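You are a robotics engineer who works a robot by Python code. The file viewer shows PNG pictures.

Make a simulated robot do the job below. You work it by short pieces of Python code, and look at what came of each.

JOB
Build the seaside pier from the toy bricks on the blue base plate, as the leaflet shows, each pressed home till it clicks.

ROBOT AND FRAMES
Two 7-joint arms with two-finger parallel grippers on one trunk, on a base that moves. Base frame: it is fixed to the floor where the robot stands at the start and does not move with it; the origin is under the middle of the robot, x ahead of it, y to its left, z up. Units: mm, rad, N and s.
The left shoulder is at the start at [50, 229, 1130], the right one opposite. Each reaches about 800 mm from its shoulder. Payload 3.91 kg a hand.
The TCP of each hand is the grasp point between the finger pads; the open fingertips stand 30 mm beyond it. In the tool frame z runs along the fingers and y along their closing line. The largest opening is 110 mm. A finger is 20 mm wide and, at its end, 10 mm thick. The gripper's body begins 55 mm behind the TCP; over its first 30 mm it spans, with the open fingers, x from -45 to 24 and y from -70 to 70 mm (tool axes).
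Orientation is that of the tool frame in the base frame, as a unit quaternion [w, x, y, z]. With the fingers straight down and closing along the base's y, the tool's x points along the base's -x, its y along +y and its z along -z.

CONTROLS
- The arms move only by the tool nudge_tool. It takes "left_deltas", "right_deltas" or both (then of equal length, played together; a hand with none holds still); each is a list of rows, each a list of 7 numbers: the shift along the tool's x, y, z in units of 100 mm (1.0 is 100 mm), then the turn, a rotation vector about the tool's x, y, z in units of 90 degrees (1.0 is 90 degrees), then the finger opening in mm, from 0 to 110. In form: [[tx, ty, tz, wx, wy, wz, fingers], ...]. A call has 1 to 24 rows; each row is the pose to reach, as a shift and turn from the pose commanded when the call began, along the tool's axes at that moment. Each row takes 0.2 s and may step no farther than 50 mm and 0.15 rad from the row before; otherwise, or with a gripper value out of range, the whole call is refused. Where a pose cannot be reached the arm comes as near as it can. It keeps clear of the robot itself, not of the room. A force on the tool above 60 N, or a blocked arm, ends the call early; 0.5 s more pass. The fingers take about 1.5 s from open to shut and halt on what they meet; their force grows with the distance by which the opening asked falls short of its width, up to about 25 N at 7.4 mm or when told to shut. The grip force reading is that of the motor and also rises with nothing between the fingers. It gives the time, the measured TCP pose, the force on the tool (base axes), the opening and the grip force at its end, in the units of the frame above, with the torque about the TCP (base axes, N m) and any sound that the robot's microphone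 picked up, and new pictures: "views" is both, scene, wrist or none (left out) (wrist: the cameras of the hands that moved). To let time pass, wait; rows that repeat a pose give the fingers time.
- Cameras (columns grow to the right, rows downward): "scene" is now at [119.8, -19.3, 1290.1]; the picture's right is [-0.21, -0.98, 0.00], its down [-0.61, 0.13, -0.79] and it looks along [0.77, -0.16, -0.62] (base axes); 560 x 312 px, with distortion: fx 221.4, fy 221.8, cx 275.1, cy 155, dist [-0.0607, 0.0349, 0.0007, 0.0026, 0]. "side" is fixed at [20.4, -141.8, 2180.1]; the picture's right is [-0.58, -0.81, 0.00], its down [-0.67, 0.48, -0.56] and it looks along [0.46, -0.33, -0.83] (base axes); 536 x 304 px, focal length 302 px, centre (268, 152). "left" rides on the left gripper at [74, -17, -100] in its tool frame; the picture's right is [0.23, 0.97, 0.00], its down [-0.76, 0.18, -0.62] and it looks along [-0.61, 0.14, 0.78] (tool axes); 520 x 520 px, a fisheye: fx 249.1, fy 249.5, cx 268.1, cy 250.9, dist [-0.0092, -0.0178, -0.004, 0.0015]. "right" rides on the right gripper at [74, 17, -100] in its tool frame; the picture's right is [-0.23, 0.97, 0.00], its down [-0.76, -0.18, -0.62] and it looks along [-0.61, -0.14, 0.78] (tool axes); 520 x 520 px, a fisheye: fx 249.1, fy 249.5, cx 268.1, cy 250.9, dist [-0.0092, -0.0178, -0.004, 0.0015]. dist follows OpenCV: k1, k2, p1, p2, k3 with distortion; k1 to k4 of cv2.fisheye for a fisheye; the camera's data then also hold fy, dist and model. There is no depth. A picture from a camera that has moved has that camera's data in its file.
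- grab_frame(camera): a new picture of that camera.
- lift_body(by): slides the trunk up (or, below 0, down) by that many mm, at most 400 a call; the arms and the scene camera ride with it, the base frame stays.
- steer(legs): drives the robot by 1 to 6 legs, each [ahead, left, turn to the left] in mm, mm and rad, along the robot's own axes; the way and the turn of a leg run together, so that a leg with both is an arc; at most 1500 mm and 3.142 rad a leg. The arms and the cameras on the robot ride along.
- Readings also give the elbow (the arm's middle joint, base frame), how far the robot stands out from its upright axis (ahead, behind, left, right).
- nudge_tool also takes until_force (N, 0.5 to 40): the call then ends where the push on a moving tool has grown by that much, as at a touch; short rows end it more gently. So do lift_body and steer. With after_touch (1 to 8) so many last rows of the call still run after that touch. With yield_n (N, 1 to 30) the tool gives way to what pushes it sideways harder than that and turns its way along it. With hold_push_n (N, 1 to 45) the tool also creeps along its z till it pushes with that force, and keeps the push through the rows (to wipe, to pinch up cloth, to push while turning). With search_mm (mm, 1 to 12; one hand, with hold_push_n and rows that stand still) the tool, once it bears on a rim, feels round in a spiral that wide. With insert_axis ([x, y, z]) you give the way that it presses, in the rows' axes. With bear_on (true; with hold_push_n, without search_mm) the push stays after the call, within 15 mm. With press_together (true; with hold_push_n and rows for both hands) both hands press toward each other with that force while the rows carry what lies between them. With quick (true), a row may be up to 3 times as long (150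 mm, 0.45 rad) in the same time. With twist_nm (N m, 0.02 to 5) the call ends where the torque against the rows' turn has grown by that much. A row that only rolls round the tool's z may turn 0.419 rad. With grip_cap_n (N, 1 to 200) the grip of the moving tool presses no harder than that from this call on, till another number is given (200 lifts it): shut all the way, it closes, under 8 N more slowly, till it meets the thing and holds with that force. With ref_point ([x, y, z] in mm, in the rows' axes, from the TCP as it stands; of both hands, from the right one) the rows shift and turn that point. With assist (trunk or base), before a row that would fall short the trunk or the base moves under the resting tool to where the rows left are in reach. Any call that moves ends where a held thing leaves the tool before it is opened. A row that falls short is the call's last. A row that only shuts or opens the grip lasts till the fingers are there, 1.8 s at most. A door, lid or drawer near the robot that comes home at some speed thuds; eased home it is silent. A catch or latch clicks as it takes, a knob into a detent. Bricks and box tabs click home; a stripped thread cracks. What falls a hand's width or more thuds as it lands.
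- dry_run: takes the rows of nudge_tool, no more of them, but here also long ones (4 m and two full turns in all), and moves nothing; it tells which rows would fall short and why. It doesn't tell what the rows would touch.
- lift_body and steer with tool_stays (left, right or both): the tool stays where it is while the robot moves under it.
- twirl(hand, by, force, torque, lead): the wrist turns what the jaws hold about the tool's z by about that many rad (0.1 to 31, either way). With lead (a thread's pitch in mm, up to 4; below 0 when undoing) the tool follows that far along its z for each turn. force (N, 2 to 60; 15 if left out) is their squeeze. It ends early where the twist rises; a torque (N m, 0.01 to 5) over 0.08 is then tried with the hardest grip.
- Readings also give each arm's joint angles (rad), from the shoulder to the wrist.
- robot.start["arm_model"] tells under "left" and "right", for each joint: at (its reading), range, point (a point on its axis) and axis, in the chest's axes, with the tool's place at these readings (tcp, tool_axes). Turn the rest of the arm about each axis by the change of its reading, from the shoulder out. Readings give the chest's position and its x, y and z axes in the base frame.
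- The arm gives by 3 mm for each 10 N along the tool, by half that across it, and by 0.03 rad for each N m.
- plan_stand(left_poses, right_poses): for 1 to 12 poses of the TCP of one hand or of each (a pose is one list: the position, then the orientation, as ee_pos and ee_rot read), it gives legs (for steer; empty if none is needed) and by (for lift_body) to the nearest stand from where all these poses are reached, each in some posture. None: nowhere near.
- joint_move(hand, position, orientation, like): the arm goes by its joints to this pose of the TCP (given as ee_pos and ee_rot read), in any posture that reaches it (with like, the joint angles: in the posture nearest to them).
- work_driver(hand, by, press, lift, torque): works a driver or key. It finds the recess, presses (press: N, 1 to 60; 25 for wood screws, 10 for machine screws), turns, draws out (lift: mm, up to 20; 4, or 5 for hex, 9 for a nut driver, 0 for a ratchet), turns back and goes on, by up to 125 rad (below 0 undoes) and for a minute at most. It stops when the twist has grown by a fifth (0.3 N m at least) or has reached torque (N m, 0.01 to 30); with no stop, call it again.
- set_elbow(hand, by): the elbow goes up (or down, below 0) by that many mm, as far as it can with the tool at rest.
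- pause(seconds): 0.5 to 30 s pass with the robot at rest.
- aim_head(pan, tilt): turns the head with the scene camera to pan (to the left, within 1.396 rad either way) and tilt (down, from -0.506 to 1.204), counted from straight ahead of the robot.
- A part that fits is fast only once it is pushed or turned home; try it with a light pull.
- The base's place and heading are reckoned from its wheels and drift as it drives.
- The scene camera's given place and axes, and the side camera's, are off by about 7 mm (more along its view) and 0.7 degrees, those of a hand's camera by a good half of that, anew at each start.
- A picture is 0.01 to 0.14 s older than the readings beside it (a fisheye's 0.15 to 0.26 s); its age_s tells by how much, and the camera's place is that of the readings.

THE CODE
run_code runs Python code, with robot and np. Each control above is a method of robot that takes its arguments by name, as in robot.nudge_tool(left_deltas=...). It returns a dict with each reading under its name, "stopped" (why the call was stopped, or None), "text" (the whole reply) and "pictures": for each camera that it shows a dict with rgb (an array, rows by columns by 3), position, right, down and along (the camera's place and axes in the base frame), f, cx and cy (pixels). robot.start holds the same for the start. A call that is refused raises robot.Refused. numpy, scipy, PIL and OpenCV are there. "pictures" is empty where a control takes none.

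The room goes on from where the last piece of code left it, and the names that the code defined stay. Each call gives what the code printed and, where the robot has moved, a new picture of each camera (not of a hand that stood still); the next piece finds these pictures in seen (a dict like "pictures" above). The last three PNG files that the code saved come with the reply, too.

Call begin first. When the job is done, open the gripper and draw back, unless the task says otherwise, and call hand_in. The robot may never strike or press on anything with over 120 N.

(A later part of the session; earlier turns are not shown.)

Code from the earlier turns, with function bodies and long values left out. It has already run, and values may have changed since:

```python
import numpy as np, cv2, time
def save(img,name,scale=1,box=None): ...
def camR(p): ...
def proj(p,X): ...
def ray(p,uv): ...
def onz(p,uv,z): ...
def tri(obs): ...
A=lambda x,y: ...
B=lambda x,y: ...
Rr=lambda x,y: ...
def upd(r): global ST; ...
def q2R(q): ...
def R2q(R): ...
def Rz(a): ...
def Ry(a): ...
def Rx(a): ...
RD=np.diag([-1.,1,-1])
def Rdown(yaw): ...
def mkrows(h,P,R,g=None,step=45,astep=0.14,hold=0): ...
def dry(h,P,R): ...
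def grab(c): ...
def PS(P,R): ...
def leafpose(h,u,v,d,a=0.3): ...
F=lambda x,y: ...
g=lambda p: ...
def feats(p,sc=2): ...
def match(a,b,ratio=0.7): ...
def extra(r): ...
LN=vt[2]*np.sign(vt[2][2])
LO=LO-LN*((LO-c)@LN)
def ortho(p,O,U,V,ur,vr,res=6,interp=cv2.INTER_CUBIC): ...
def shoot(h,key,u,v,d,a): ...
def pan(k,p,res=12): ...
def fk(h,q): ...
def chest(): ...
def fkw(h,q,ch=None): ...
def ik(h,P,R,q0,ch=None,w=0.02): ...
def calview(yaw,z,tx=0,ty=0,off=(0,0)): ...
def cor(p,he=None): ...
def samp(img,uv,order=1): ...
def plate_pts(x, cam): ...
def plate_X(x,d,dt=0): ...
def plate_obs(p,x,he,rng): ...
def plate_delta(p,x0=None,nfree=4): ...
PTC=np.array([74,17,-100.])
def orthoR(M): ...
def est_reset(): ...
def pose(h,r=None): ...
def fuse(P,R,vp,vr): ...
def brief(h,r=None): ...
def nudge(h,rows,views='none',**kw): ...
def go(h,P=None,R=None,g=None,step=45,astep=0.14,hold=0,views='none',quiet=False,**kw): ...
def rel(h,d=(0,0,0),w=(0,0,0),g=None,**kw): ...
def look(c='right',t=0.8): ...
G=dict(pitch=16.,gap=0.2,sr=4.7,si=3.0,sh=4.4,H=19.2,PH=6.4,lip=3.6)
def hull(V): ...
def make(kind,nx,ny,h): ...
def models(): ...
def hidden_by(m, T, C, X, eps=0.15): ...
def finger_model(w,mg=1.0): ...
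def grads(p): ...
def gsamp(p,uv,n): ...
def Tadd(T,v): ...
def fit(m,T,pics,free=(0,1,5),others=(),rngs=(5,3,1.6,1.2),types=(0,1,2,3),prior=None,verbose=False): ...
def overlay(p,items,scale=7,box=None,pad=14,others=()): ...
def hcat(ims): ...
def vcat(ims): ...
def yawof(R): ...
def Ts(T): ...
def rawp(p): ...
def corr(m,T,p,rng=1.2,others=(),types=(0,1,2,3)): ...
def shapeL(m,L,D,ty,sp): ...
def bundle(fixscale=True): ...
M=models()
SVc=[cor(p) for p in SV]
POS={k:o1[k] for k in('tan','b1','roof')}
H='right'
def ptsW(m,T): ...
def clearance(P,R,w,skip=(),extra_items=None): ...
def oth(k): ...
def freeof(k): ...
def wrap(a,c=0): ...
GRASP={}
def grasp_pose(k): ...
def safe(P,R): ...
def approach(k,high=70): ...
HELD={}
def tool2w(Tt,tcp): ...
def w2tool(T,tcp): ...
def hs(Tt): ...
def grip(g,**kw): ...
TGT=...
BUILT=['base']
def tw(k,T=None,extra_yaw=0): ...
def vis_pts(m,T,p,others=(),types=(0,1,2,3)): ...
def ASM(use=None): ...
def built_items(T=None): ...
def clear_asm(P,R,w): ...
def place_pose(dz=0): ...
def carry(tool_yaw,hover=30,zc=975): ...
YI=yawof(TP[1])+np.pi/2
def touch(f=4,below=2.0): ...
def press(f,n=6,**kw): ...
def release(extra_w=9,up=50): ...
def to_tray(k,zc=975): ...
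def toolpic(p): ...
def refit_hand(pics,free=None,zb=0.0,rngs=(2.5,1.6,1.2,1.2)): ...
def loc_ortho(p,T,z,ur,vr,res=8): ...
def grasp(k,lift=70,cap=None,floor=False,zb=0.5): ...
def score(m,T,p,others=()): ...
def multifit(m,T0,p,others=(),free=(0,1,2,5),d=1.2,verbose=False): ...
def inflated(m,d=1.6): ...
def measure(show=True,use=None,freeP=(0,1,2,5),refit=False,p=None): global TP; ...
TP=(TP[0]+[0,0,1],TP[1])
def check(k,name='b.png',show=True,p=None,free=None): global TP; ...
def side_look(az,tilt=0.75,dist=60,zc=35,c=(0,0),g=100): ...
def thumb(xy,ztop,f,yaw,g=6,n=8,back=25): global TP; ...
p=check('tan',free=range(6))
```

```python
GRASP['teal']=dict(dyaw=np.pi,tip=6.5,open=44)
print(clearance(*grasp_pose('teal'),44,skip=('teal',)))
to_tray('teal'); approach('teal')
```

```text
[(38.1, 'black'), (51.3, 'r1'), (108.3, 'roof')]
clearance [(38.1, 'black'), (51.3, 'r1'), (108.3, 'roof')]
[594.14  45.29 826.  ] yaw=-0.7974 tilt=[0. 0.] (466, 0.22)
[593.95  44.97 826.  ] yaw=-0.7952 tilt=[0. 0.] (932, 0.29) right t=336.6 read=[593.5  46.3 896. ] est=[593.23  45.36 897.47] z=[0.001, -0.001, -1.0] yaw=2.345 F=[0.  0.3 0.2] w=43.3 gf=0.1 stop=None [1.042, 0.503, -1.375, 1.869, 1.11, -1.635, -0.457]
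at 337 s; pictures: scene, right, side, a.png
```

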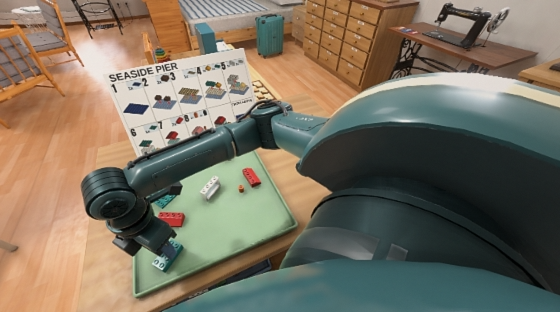

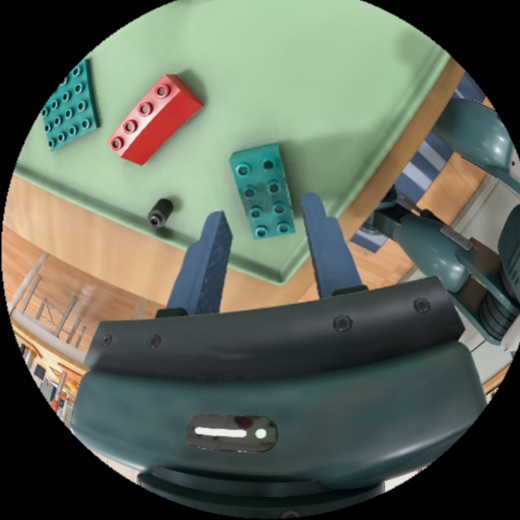

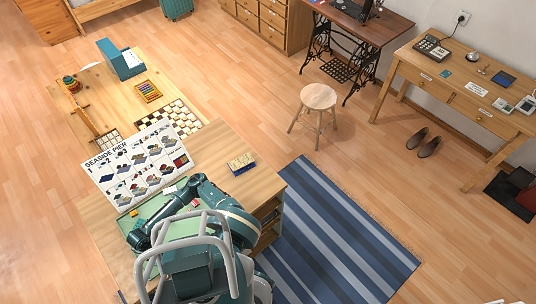

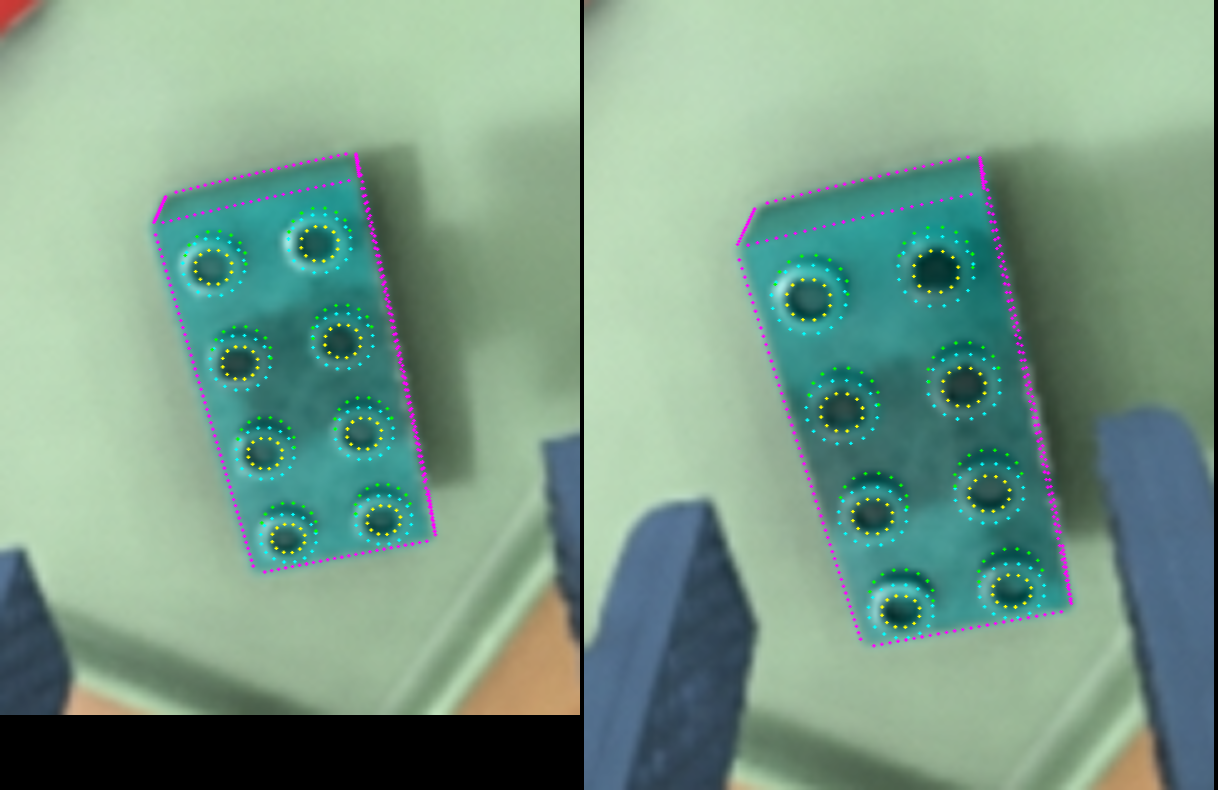

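```python
GRASP['teal']['tip']=7.5
def align(h=8,tol=0.5,tries=3,**kw):
    for i in range(tries):
        go(H,*place_pose(h if i%2==0 else h-1.8),step=10,quiet=True); e,ey=measure(**kw)
        if np.hypot(*e[:2])<tol and abs(ey)<0.008: break
    return e,ey
if grasp('teal',zb=0.3):
    carry(YI+np.pi/2); measure(show=False); refit_hand(HELD['pics'],zb=0.3,rngs=(1.6,1.2,1.2)); align()
```

```text
right t=340.4 read=[595.   44.7 862.3] est=[594.02  44.79 863.34] z=[-0.0, 0.0, -1.0] yaw=2.346 F=[0.3 0.2 0. ] w=30.4 gf=24.8 stop=None []
inhand [-0.24  0.16 37.34] yaw=3.1390 tilt=[0.2 0.1] (410, 0.26)
right t=342.9 read=[595.6  45.5 932.2] est=[594.28  45.21 933.31] z=[0.0, -0.001, -1.0] yaw=2.345 F=[-0.5  0.2  0.3] w=30.4 gf=25.5 stop=None
inhand [-0.77 -0.02 37.94] yaw=3.1407 tilt=[-8.5  2.6] (406, 0.2)
inhand [-0.39  0.08 37.6 ] yaw=3.1399 tilt=[0.2 0.1] (407, 0.2)
place [ 818.3  -478.59  890.04] 1.5165141617621154 clear [(3.7, 'tan'), (10.1, 'b1'), (29.3, 'base')] [(3.7, 'tan'), (10.1, 'b1'), (29.3, 'base')]
right t=348.9 read=[ 820.1 -477.7  919.2] est=[ 818.3  -478.59  920.04] z=[-0.0, -0.0, -1.0] yaw=1.517 F=[-0.7  0.5  0.2] w=30.4 gf=25.4 stop=None [0.913, 1.7, -1.367, 1.424, 1.724, -1.14, -1.241]
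err(i,j,z) [-1.27  1.52 29.9 ] yaw 0.0049 | TP [ 799.38 -510.34  821.09] yaw=-1.6268 tilt=[0. 0.] (1491, 0.2) | hand shift [-0.07  0.08 -0.  ] 0.0022 (383, 0.27)
inhand [-0.33  0.15 37.42] yaw=3.1411 tilt=[0.2 0.1] (791, 0.27)
err(i,j,z) [-0.64 -0.07  7.84] yaw -0.0017 | TP [ 800.06 -510.99  820.66] yaw=-1.6263 tilt=[0. 0.] (1362, 0.2) | hand shift [-0.01  0.11 -0.  ] -0.0018 (387, 0.28)
err(i,j,z) [ 0.25 -0.3   6.39] yaw -0.0019 | TP [ 800.4  -510.59  820.56] yaw=-1.6253 tilt=[0. 0.] (1358, 0.2) | hand shift [ 0.    0.09 -0.  ] -0.0008 (385, 0.26)
at 353 s; pictures: scene, right, side, a.png
```

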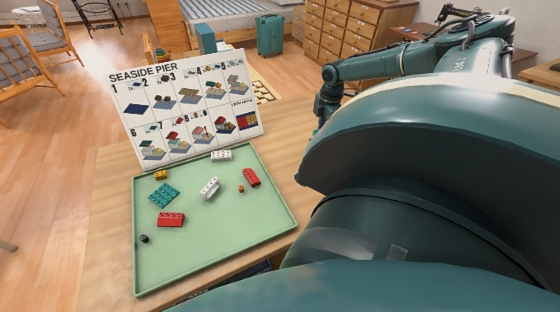

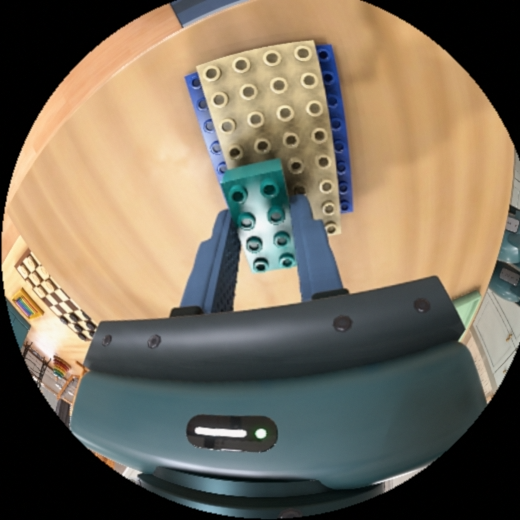

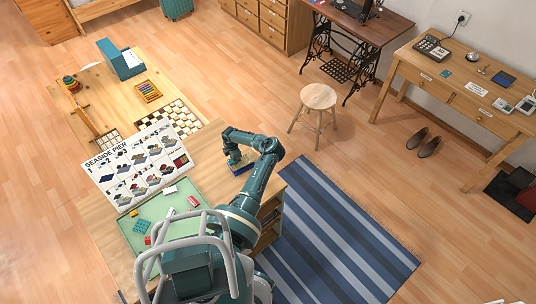

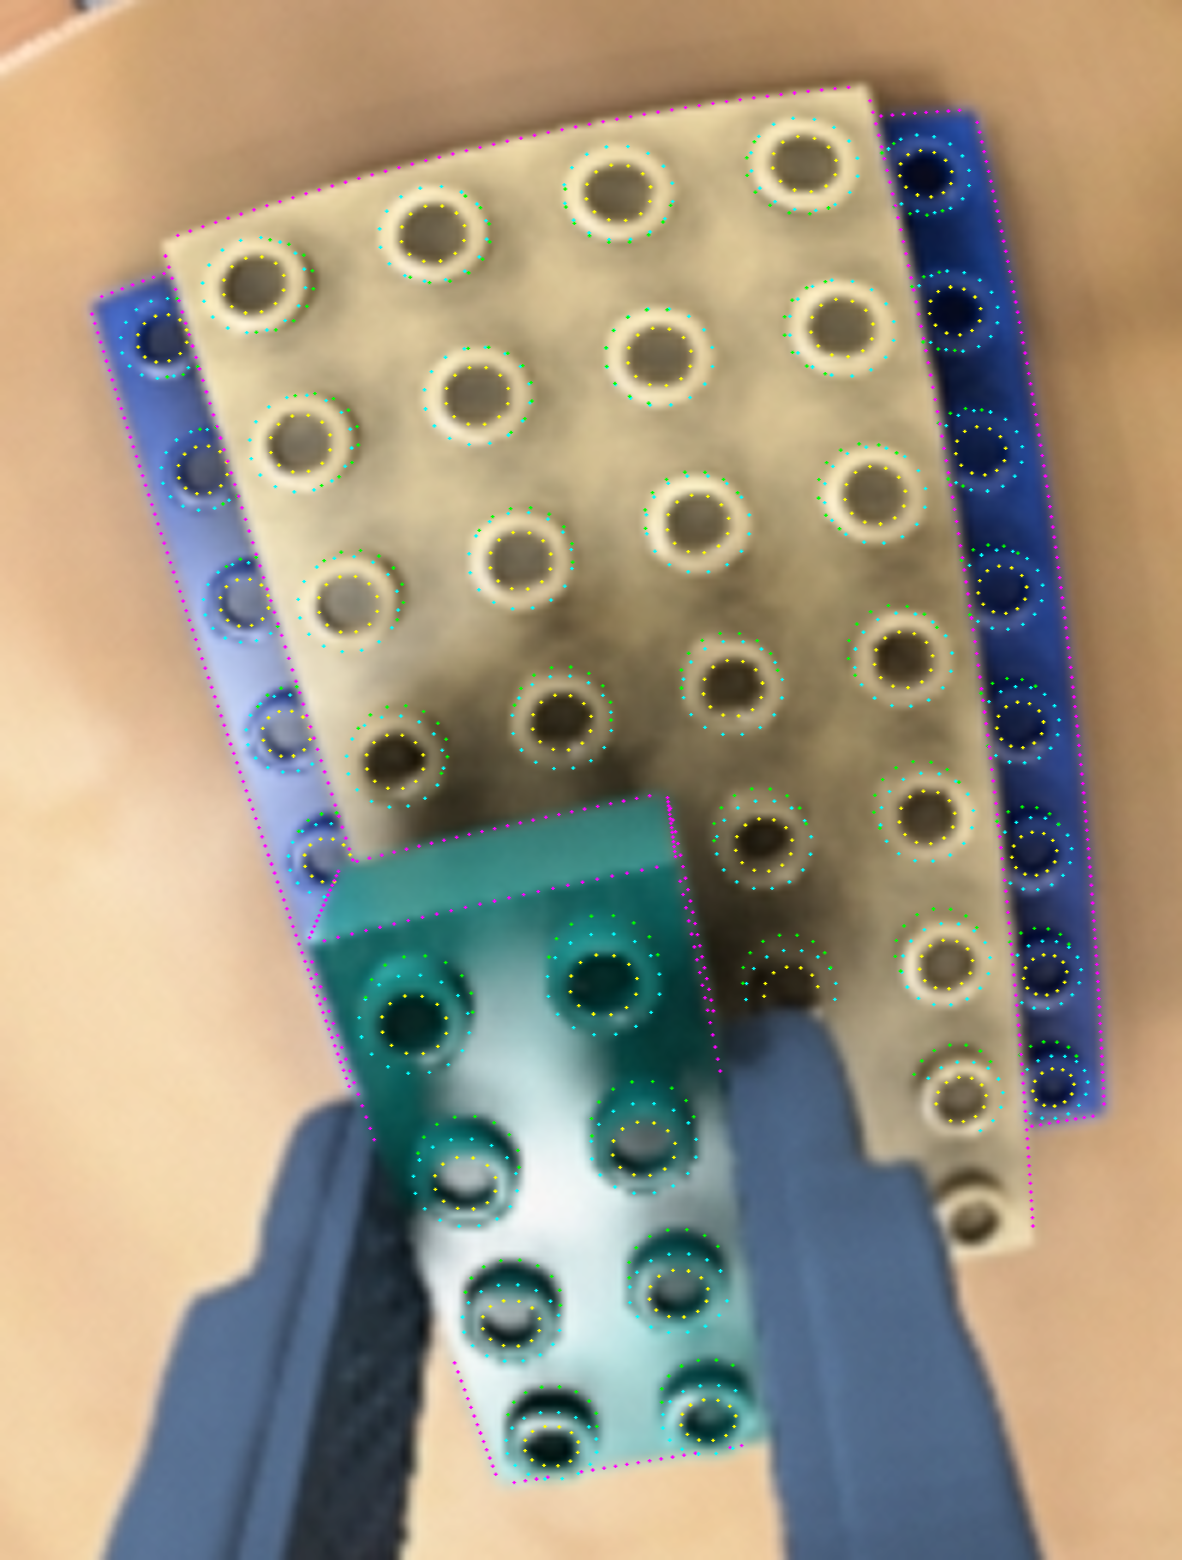

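```python
touch(); e,ey=measure(show=False)
if e[2]<4.2 and np.hypot(*e[:2])<0.9: press(23,n=6); measure()
```

```text
right t=354.3 read=[ 818.6 -480.1  892.7] est=[ 818.6 -480.1  892.7] z=[-0.0, -0.003, -1.0] yaw=1.514 F=[ 0.5 -0.3  1.2] w=30.4 gf=25.2 stop=stopped in row 5 (right hand): the force on the tool changed by as much as was asked; the commanded pose now lies on the row's line, as far along as the tool got ["stopped in row 5 (right hand): the force on the tool changed by as much as was asked; the commanded pose now lies on the row's line, as far along as the tool got"]
err(i,j,z) [ 0.05 -0.02  3.36] yaw -0.0011 | TP [ 800.36 -511.08  820.22] yaw=-1.6276 tilt=[0. 0.] (1348, 0.2) | hand shift [-0.01  0.11 -0.  ] -0.0019 (379, 0.26)
right t=356.7 read=[ 819.2 -479.9  890. ] est=[ 819.2 -479.9  890. ] z=[-0.002, -0.004, -1.0] yaw=1.514 F=[-4.3 -2.  18.7] w=30.4 gf=25.3 stop=None [-0.01, 0.12, -0.11] ['heard: click']
err(i,j,z) [ 0.04  0.05 -0.12] yaw 0.0004 | TP [ 800.63 -510.66  821.08] yaw=-1.6285 tilt=[0. 0.] (1355, 0.2) | hand shift [-0.05  0.11  0.  ] -0.0011 (386, 0.27)
at 357 s; pictures: scene, right, side, a.png
```

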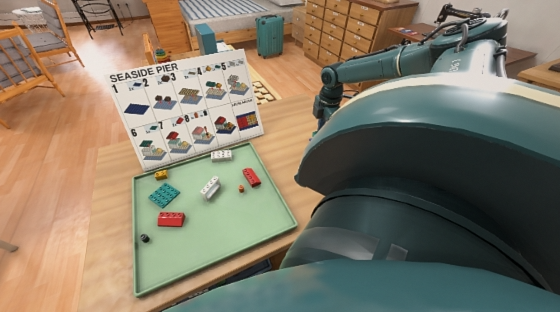

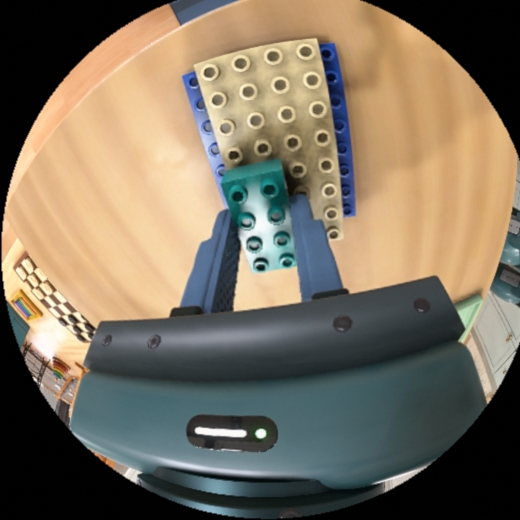

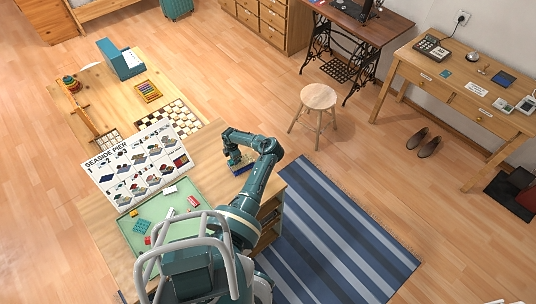

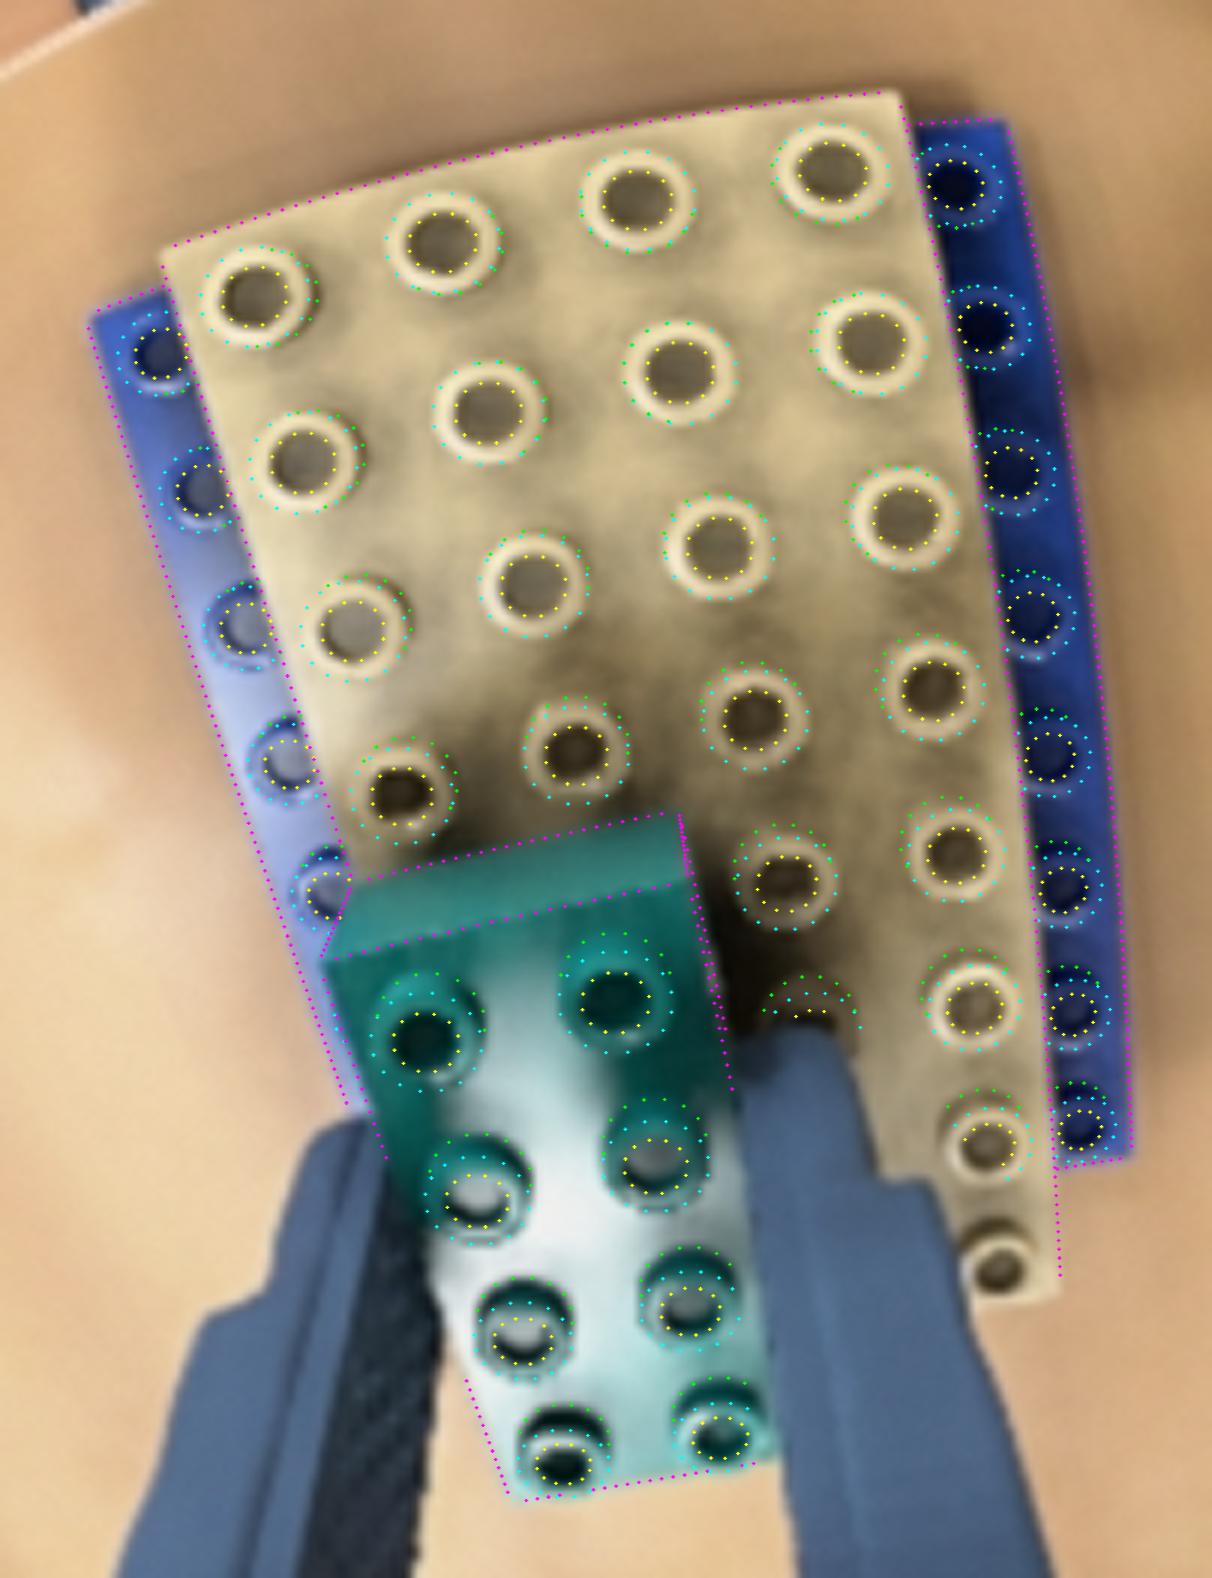

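```python
release()
GRASP['yel']=dict(dyaw=0,tip=6.5,open=44,dx=-2)
P,R=grasp_pose('yel'); print(clearance(P,R,44,skip=('yel',)))
def leafdist(P,R):
    B=np.array([(x,y,z) for x,y,z in [(sx,sy,sz) for sx in(-10,10) for sy in(-60,60) for sz in(30,)]+[(sx,sy,sz) for sx in(-50,30) for sy in(-75,75) for sz in(-55,-120)]+[(105,sy,sz) for sy in(-10,45) for sz in(-75,-130)]+[(sx,sy,-230) for sx in(-60,60) for sy in(-60,60)]])
    return float((((P+B@R.T)-LO)@LN).min())
print('leaflet',leafdist(P,R))
p0,R0=pose(H); go(H,[p0[0],p0[1],985],R0,quiet=True)
for Pw,Rw in (([770,-280,985],Rdown(0.8)),([790,-60,975],Rdown(0.2))):
    safe(Pw,Rw); go(H,Pw,Rw,g=60,quiet=True)
print(dry(H,P+[0,0,70],R),dry(H,P,R))
approach('yel')
```

```text
right t=359.6 read=[ 819.7 -481.   890.3] est=[ 818.68 -479.99  890.38] z=[-0.001, -0.0, -1.0] yaw=1.514 F=[1.3 0.9 0.5] w=39.6 gf=0.0 stop=None []
check teal [ 0.2  -0.13  0.36] -0.0002 tilt [0. 0.] (492, 0.21) TP [ 802.29 -510.06  820.06] yaw=-1.6282 tilt=[0. 0.]
[(25.6, 'roof'), (110.8, 'white'), (115.5, 'win')]
leaflet 27.958814531044066
every row is in reach every row is in reach
clearance [(25.6, 'roof'), (110.8, 'white'), (115.5, 'win')]
[857.62  59.25 826.  ] yaw=0.0117 tilt=[0. 0.] (211, 0.21)
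[857.17  59.33 826.  ] yaw=0.0154 tilt=[0. 0.] (441, 0.34) right t=371.4 read=[855.1  58.2 896.7] est=[855.68  58.92 897.37] z=[-0.001, -0.0, -1.0] yaw=0.012 F=[-0.3  0.1  0.1] w=43.5 gf=0.1 stop=None [1.213, 0.316, -1.206, 0.756, 1.161, -1.489, 0.963]
at 371 s; pictures: scene, right, side, b.png, a.png
```

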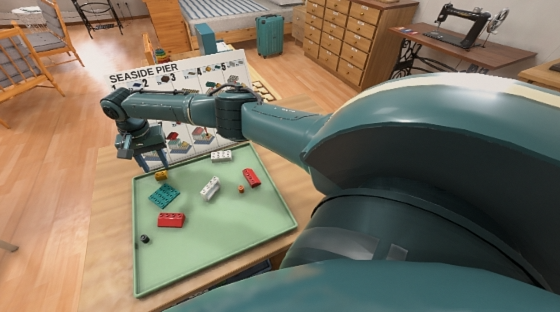

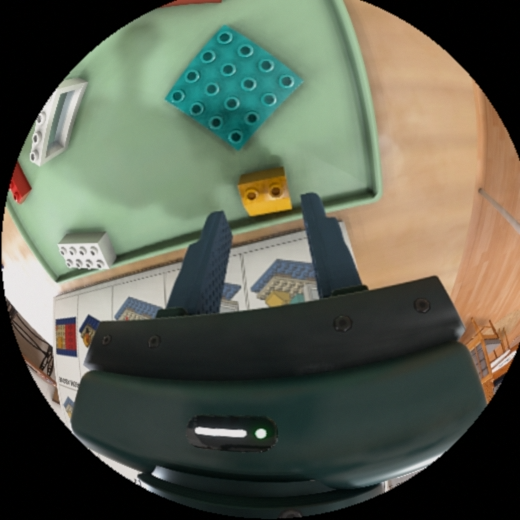

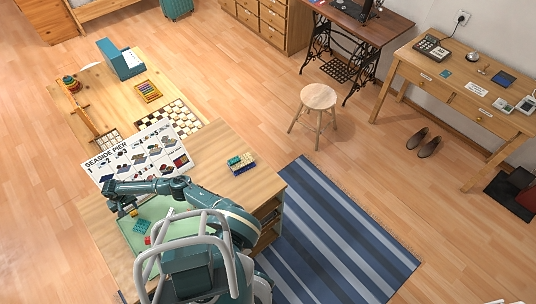

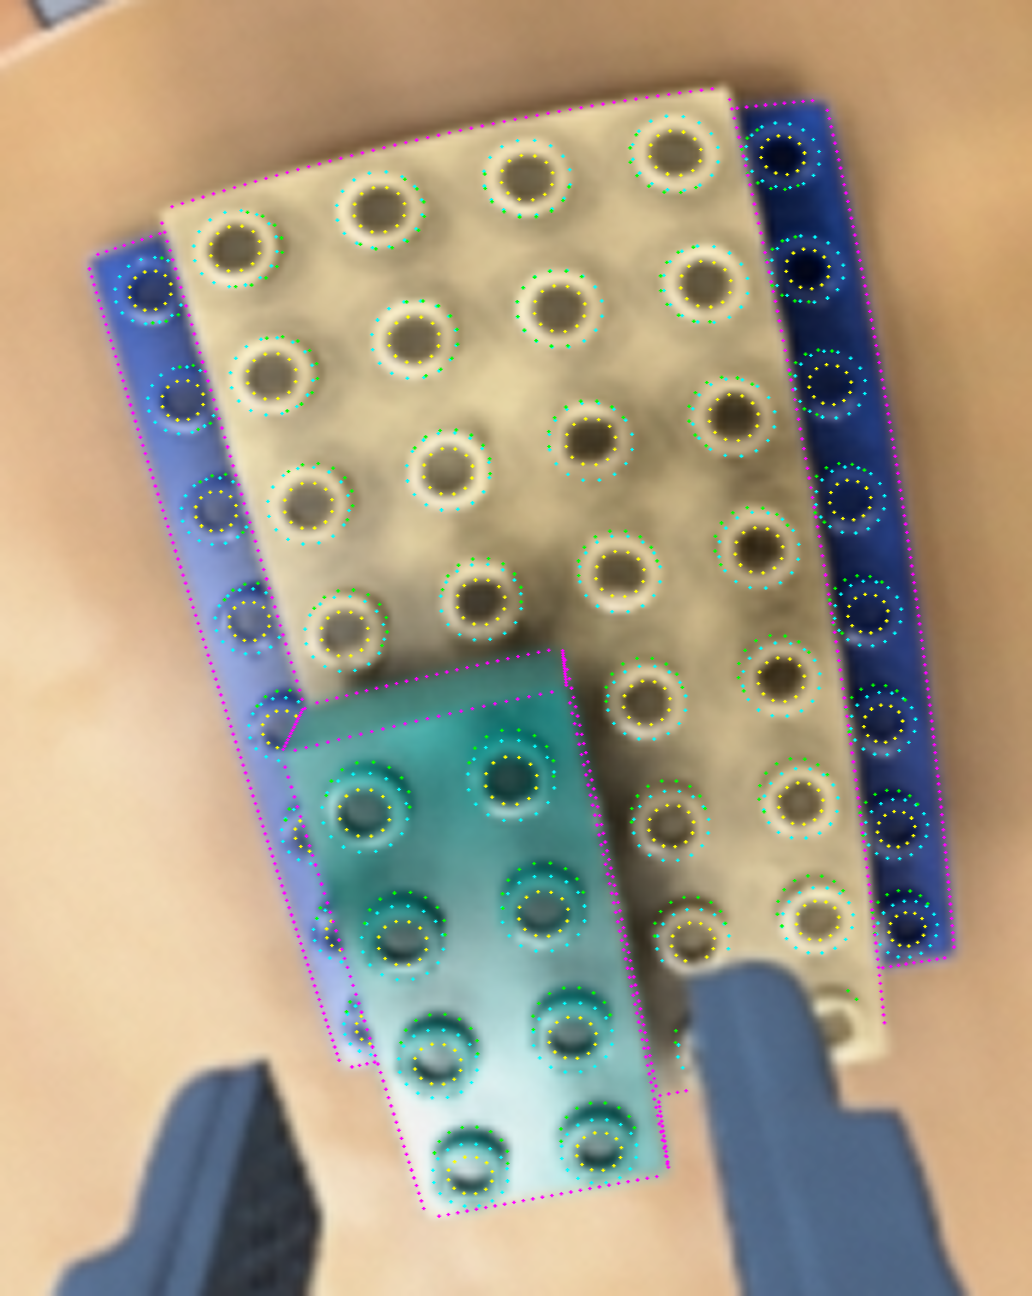

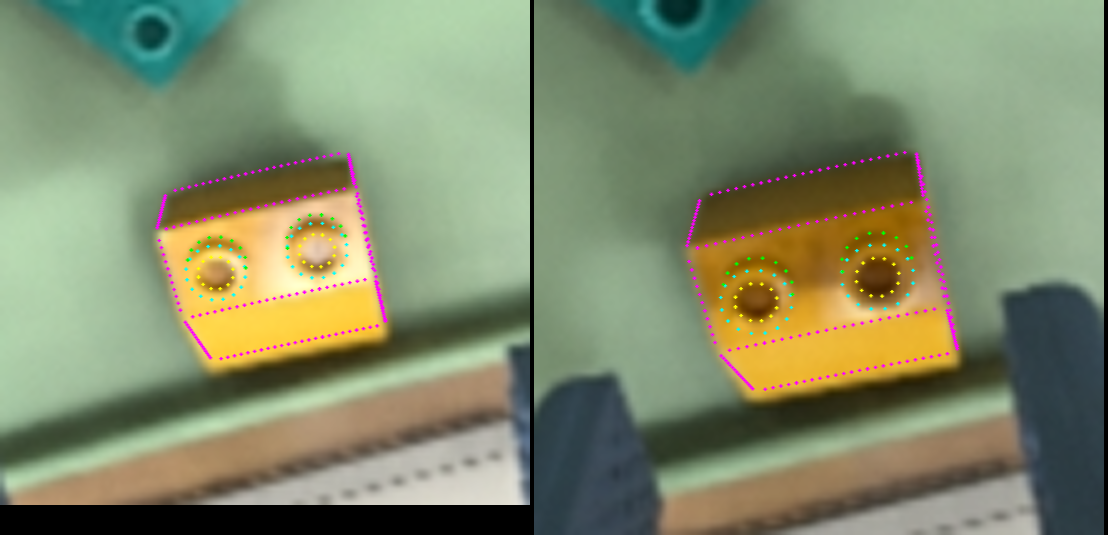

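```python
p=cor(look(t=0.5)); best=[]
for lip in (3.6,4.8,5.6,6.4,7.2,8):
    G['lip']=lip; m=make('slope',2,2,19.2); m2=make('slope',2,4,19.2); T=fit(m,POS['yel'],[p],rngs=(1.6,1.2))
    T2=fit(m2,POS['r1'],[SVc[2]],rngs=(1.6,1.2))
    best.append((score(m,T,p),lip)); print(lip,round(best[-1][0],3),round(score(m2,T2,SVc[2]),3))
G['lip']=max(best)[1]; M=models(); POS['yel']=fit(M['yel'],POS['yel'],[p],rngs=(1.6,1.2)); print(Ts(POS['yel']))
if grasp('yel',zb=0.3):
    go(H,[800,20,975],Rdown(0),quiet=True)
    HELD['c0']=0; carry(YI-np.pi/2); measure(show=False); refit_hand(HELD['pics'],zb=0.3,rngs=(1.6,1.2,1.2)); align()
```

```text
3.6 4.78 5.98
4.8 4.94 5.93
5.6 5.08 5.879
6.4 5.261 5.825
7.2 5.406 5.809
8 5.474 5.789
[856.97  59.4  826.  ] yaw=0.0110 tilt=[0. 0.]
right t=375.8 read=[854.5  60.1 862.4] est=[854.62  59.61 862.65] z=[-0.0, -0.0, -1.0] yaw=0.011 F=[-0.5  0.2  0.1] w=30.5 gf=25.1 stop=None []
inhand [-2.07  0.41 36.64] yaw=-0.0145 tilt=[-0.1 -0.3] (184, 0.33)
right t=378.5 read=[856.5  59.3 931.9] est=[855.21  59.66 932.89] z=[-0.001, 0.0, -1.0] yaw=0.012 F=[-0.1  0.1  0.2] w=30.5 gf=25.6 stop=None
inhand [-3.37 -0.42 38.95] yaw=-0.0074 tilt=[ 0.5 10.3] (172, 0.22)
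inhand [-3.09 -0.09 38.45] yaw=-0.0019 tilt=[-0.1 -0.3] (170, 0.2)
place [ 816.69 -539.85  890.51] -1.6263203519351455 clear [(4.5, 'tan'), (10.9, 'b2'), (19.2, 'teal')] [(4.5, 'tan'), (10.9, 'b2'), (19.6, 'teal')]
right t=385.2 read=[ 815.8 -539.9  920.6] est=[ 816.69 -539.85  920.51] z=[0.0, 0.0, -1.0] yaw=-1.626 F=[ 0.3 -0.6  0.5] w=30.5 gf=25.1 stop=None [0.757, 1.738, -1.314, 1.278, 1.873, -1.093, 1.691]
err(i,j,z) [ 0.82 -1.27 30.56] yaw -0.0007 | TP [ 802.29 -510.23  820.78] yaw=-1.6278 tilt=[0. 0.] (1673, 0.29) | hand shift [-0.12  0.23  0.  ] 0.0036 (172, 0.29)
inhand [-3.3  -0.   38.75] yaw=-0.0001 tilt=[-0.1 -0.3] (337, 0.27)
err(i,j,z) [-0.01  0.3   7.73] yaw 0.001 | TP [ 801.96 -510.25  821.4 ] yaw=-1.6290 tilt=[0. 0.] (1492, 0.3) | hand shift [ 0.01  0.2  -0.  ] -0.0135 (174, 0.36)
at 388 s; pictures: scene, right, side, a.png
```

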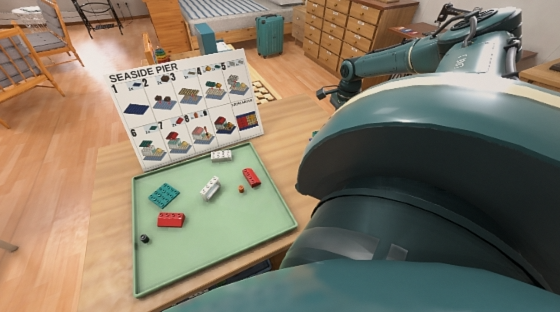

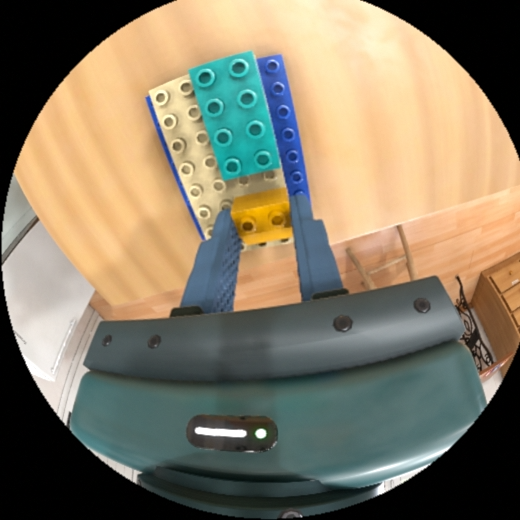

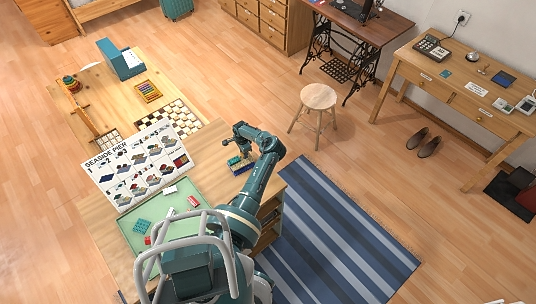

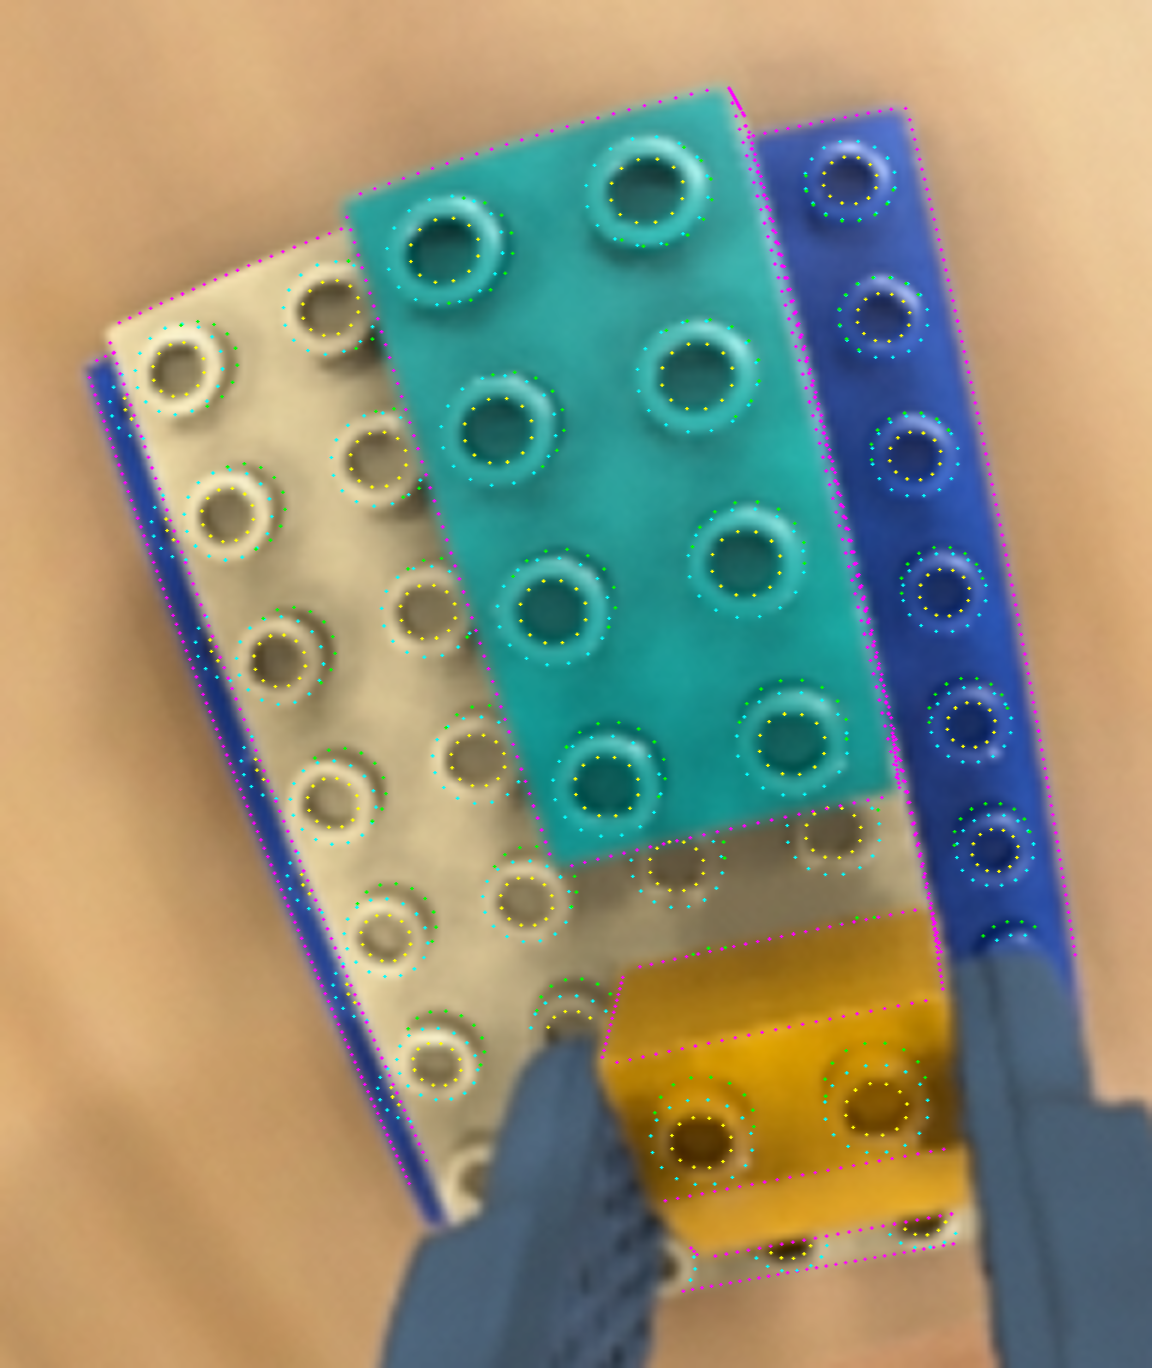

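```python
def nolip(m):
    q=dict(m); ok=~((m['ty']==0)&(m['pts'][:,0]>0.5)&(m['pts'][:,2]>0.1))
    for a in('pts','tg','ty'): q[a]=m[a][ok]
    return q
G['lip']=6.4; M=models(); MF=dict(M)
for k in('yel','r1','r2'): M[k]=nolip(M[k])
T0=HELD['T']
for p in HELD['pics']:
    HELD['T']=(np.array([-2.6,0,37.5]),T0[1]); refit_hand([p],zb=0,rngs=(1.6,1.2,1.2))
HELD['T']=(np.array([-2.6,0,37.5]),T0[1]); refit_hand(HELD['pics'],zb=0.4,rngs=(1.6,1.2,1.2))
p=HELD['pics'][0]; save(overlay(p,[(MF['yel'],tool2w(HELD['T'],p['tcp']))],12),'b.png')
e,ey=measure(p=HELD['pics'][-1],show=False)
```

```text
inhand [-3.19 -0.07 38.57] yaw=0.0010 tilt=[-0.1 -0.3] (148, 0.23)
inhand [-3.64 -0.01 39.17] yaw=-0.0005 tilt=[-0.1 -0.3] (158, 0.29)
inhand [-2.87  0.34 37.97] yaw=-0.0133 tilt=[-0.1 -0.3] (153, 0.34)
inhand [-3.14  0.07 38.44] yaw=-0.0006 tilt=[-0.1 -0.3] (448, 0.28)
err(i,j,z) [-0.16  0.38  8.04] yaw 0.0007 | TP [ 801.95 -510.25  821.4 ] yaw=-1.6292 tilt=[0. 0.] (1501, 0.3) | hand shift [-0.01  0.22 -0.  ] -0.0121 (150, 0.36)
at 388 s; pictures: b.png
```

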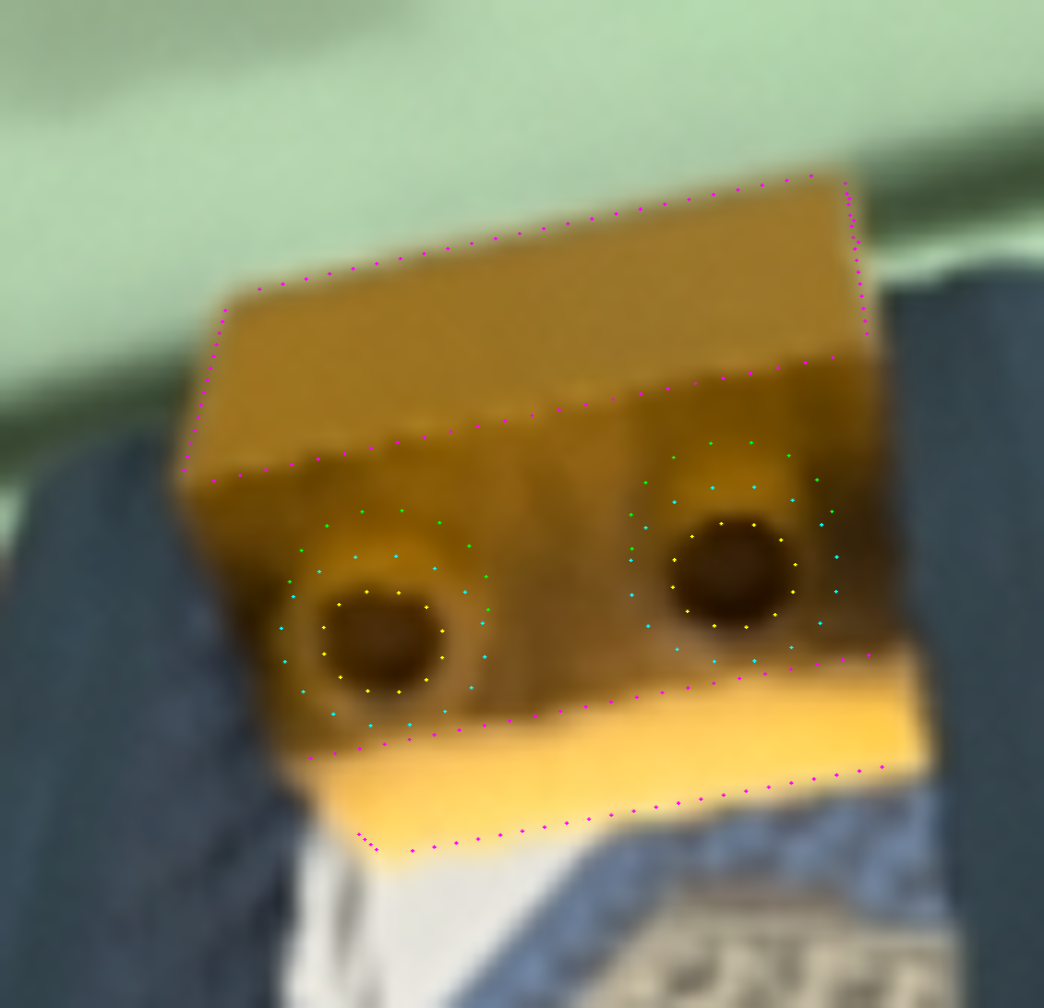

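```python
RAY=np.array([-0.58,-0.13,1])
def set_depth(z):
    t=HELD['T'][0]; HELD['T']=(t+(z-t[2])*RAY*[1,0,1],HELD['T'][1]); print(hs(HELD['T']))
set_depth(37.7)
touch(); e,ey=measure(show=False)
```

```text
inhand [-2.71  0.07 37.7 ] yaw=-0.0006 tilt=[-0.1 -0.3]
right t=389.8 read=[ 817.7 -539.4  893.3] est=[ 817.7 -539.4  893.3] z=[0.003, 0.006, -1.0] yaw=-1.629 F=[0.3 0.  0. ] w=30.5 gf=25.5 stop=stopped in row 8 (right hand): the force on the tool changed by as much as was asked; the commanded pose now lies on the row's line, as far along as the tool got ["stopped in row 8 (right hand): the force on the tool changed by as much as was asked; the commanded pose now lies on the row's line, as far along as the tool got"]
err(i,j,z) [-0.41  0.87  3.65] yaw 0.0003 | TP [ 802.5  -509.39  820.15] yaw=-1.6297 tilt=[0. 0.] (1492, 0.3) | hand shift [0.06 0.28 0.  ] -0.0135 (157, 0.31)
at 391 s; pictures: scene, right, side
```

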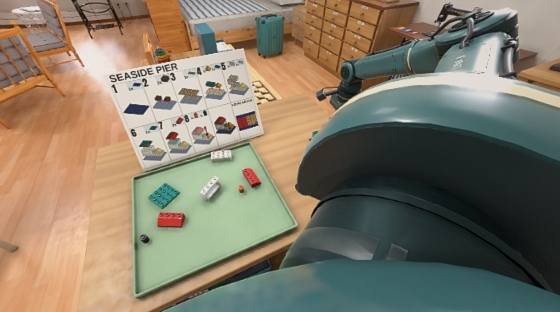

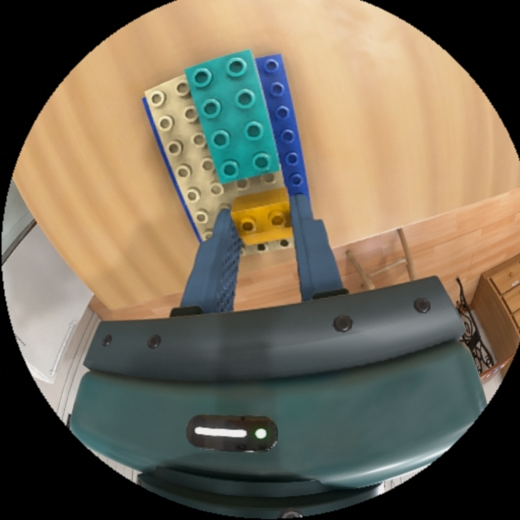

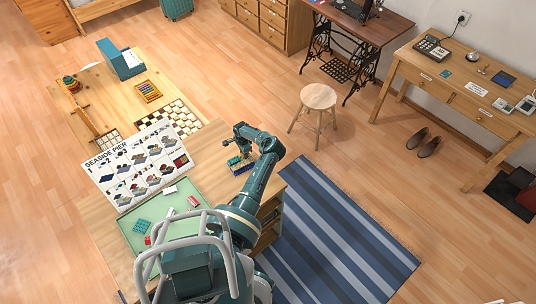

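```python
def seat(f,n=6,tol=0.65,tries=3,**kw):
    for i in range(tries):
        align(h=7.5,show=False,**kw); touch(); e,ey=measure(show=False,**kw)
        if np.hypot(*e[:2])<tol and e[2]<4.3:
            r=press(f,n); e,ey=measure(**kw); return 'click' in r['text']
    print('not pressed'); return False
seat(15)
```

```text
err(i,j,z) [ 0.12 -0.45  7.37] yaw 0.0004 | TP [ 802.49 -509.74  820.63] yaw=-1.6295 tilt=[0. 0.] (1504, 0.3) | hand shift [-0.05  0.28 -0.  ] -0.0067 (149, 0.35)
right t=393.9 read=[ 816.8 -539.   892. ] est=[ 816.8 -539.   892. ] z=[-0.003, -0.003, -1.0] yaw=-1.629 F=[-0.3  0.5  0.5] w=30.5 gf=25.2 stop=stopped in row 7 (right hand): the force on the tool changed by as much as was asked; the commanded pose now lies on the row's line, as far along as the tool got ["stopped in row 7 (right hand): the force on the tool changed by as much as was asked; the commanded pose now lies on the row's line, as far along as the tool got"]
err(i,j,z) [ 0.34 -0.28  2.64] yaw -0.0001 | TP [ 802.17 -509.27  820.01] yaw=-1.6285 tilt=[0. 0.] (1485, 0.3) | hand shift [ 0.07  0.25 -0.  ] -0.0144 (157, 0.37)
right t=396.1 read=[ 817.4 -539.9  888.6] est=[ 817.4 -539.9  888.6] z=[0.003, -0.0, -1.0] yaw=-1.630 F=[-1.2  1.2 14.7] w=30.5 gf=26.3 stop=None [0.02, 0.15, 0.06] ['heard: click']
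err(i,j,z) [ 0.36 -0.25 -0.55] yaw -0.0021 | TP [ 802.93 -510.1   819.98] yaw=-1.6271 tilt=[0. 0.] (1494, 0.3) | hand shift [0.12 0.23 0.  ] -0.0125 (159, 0.39)
at 397 s; pictures: scene, right, side, a.png
```

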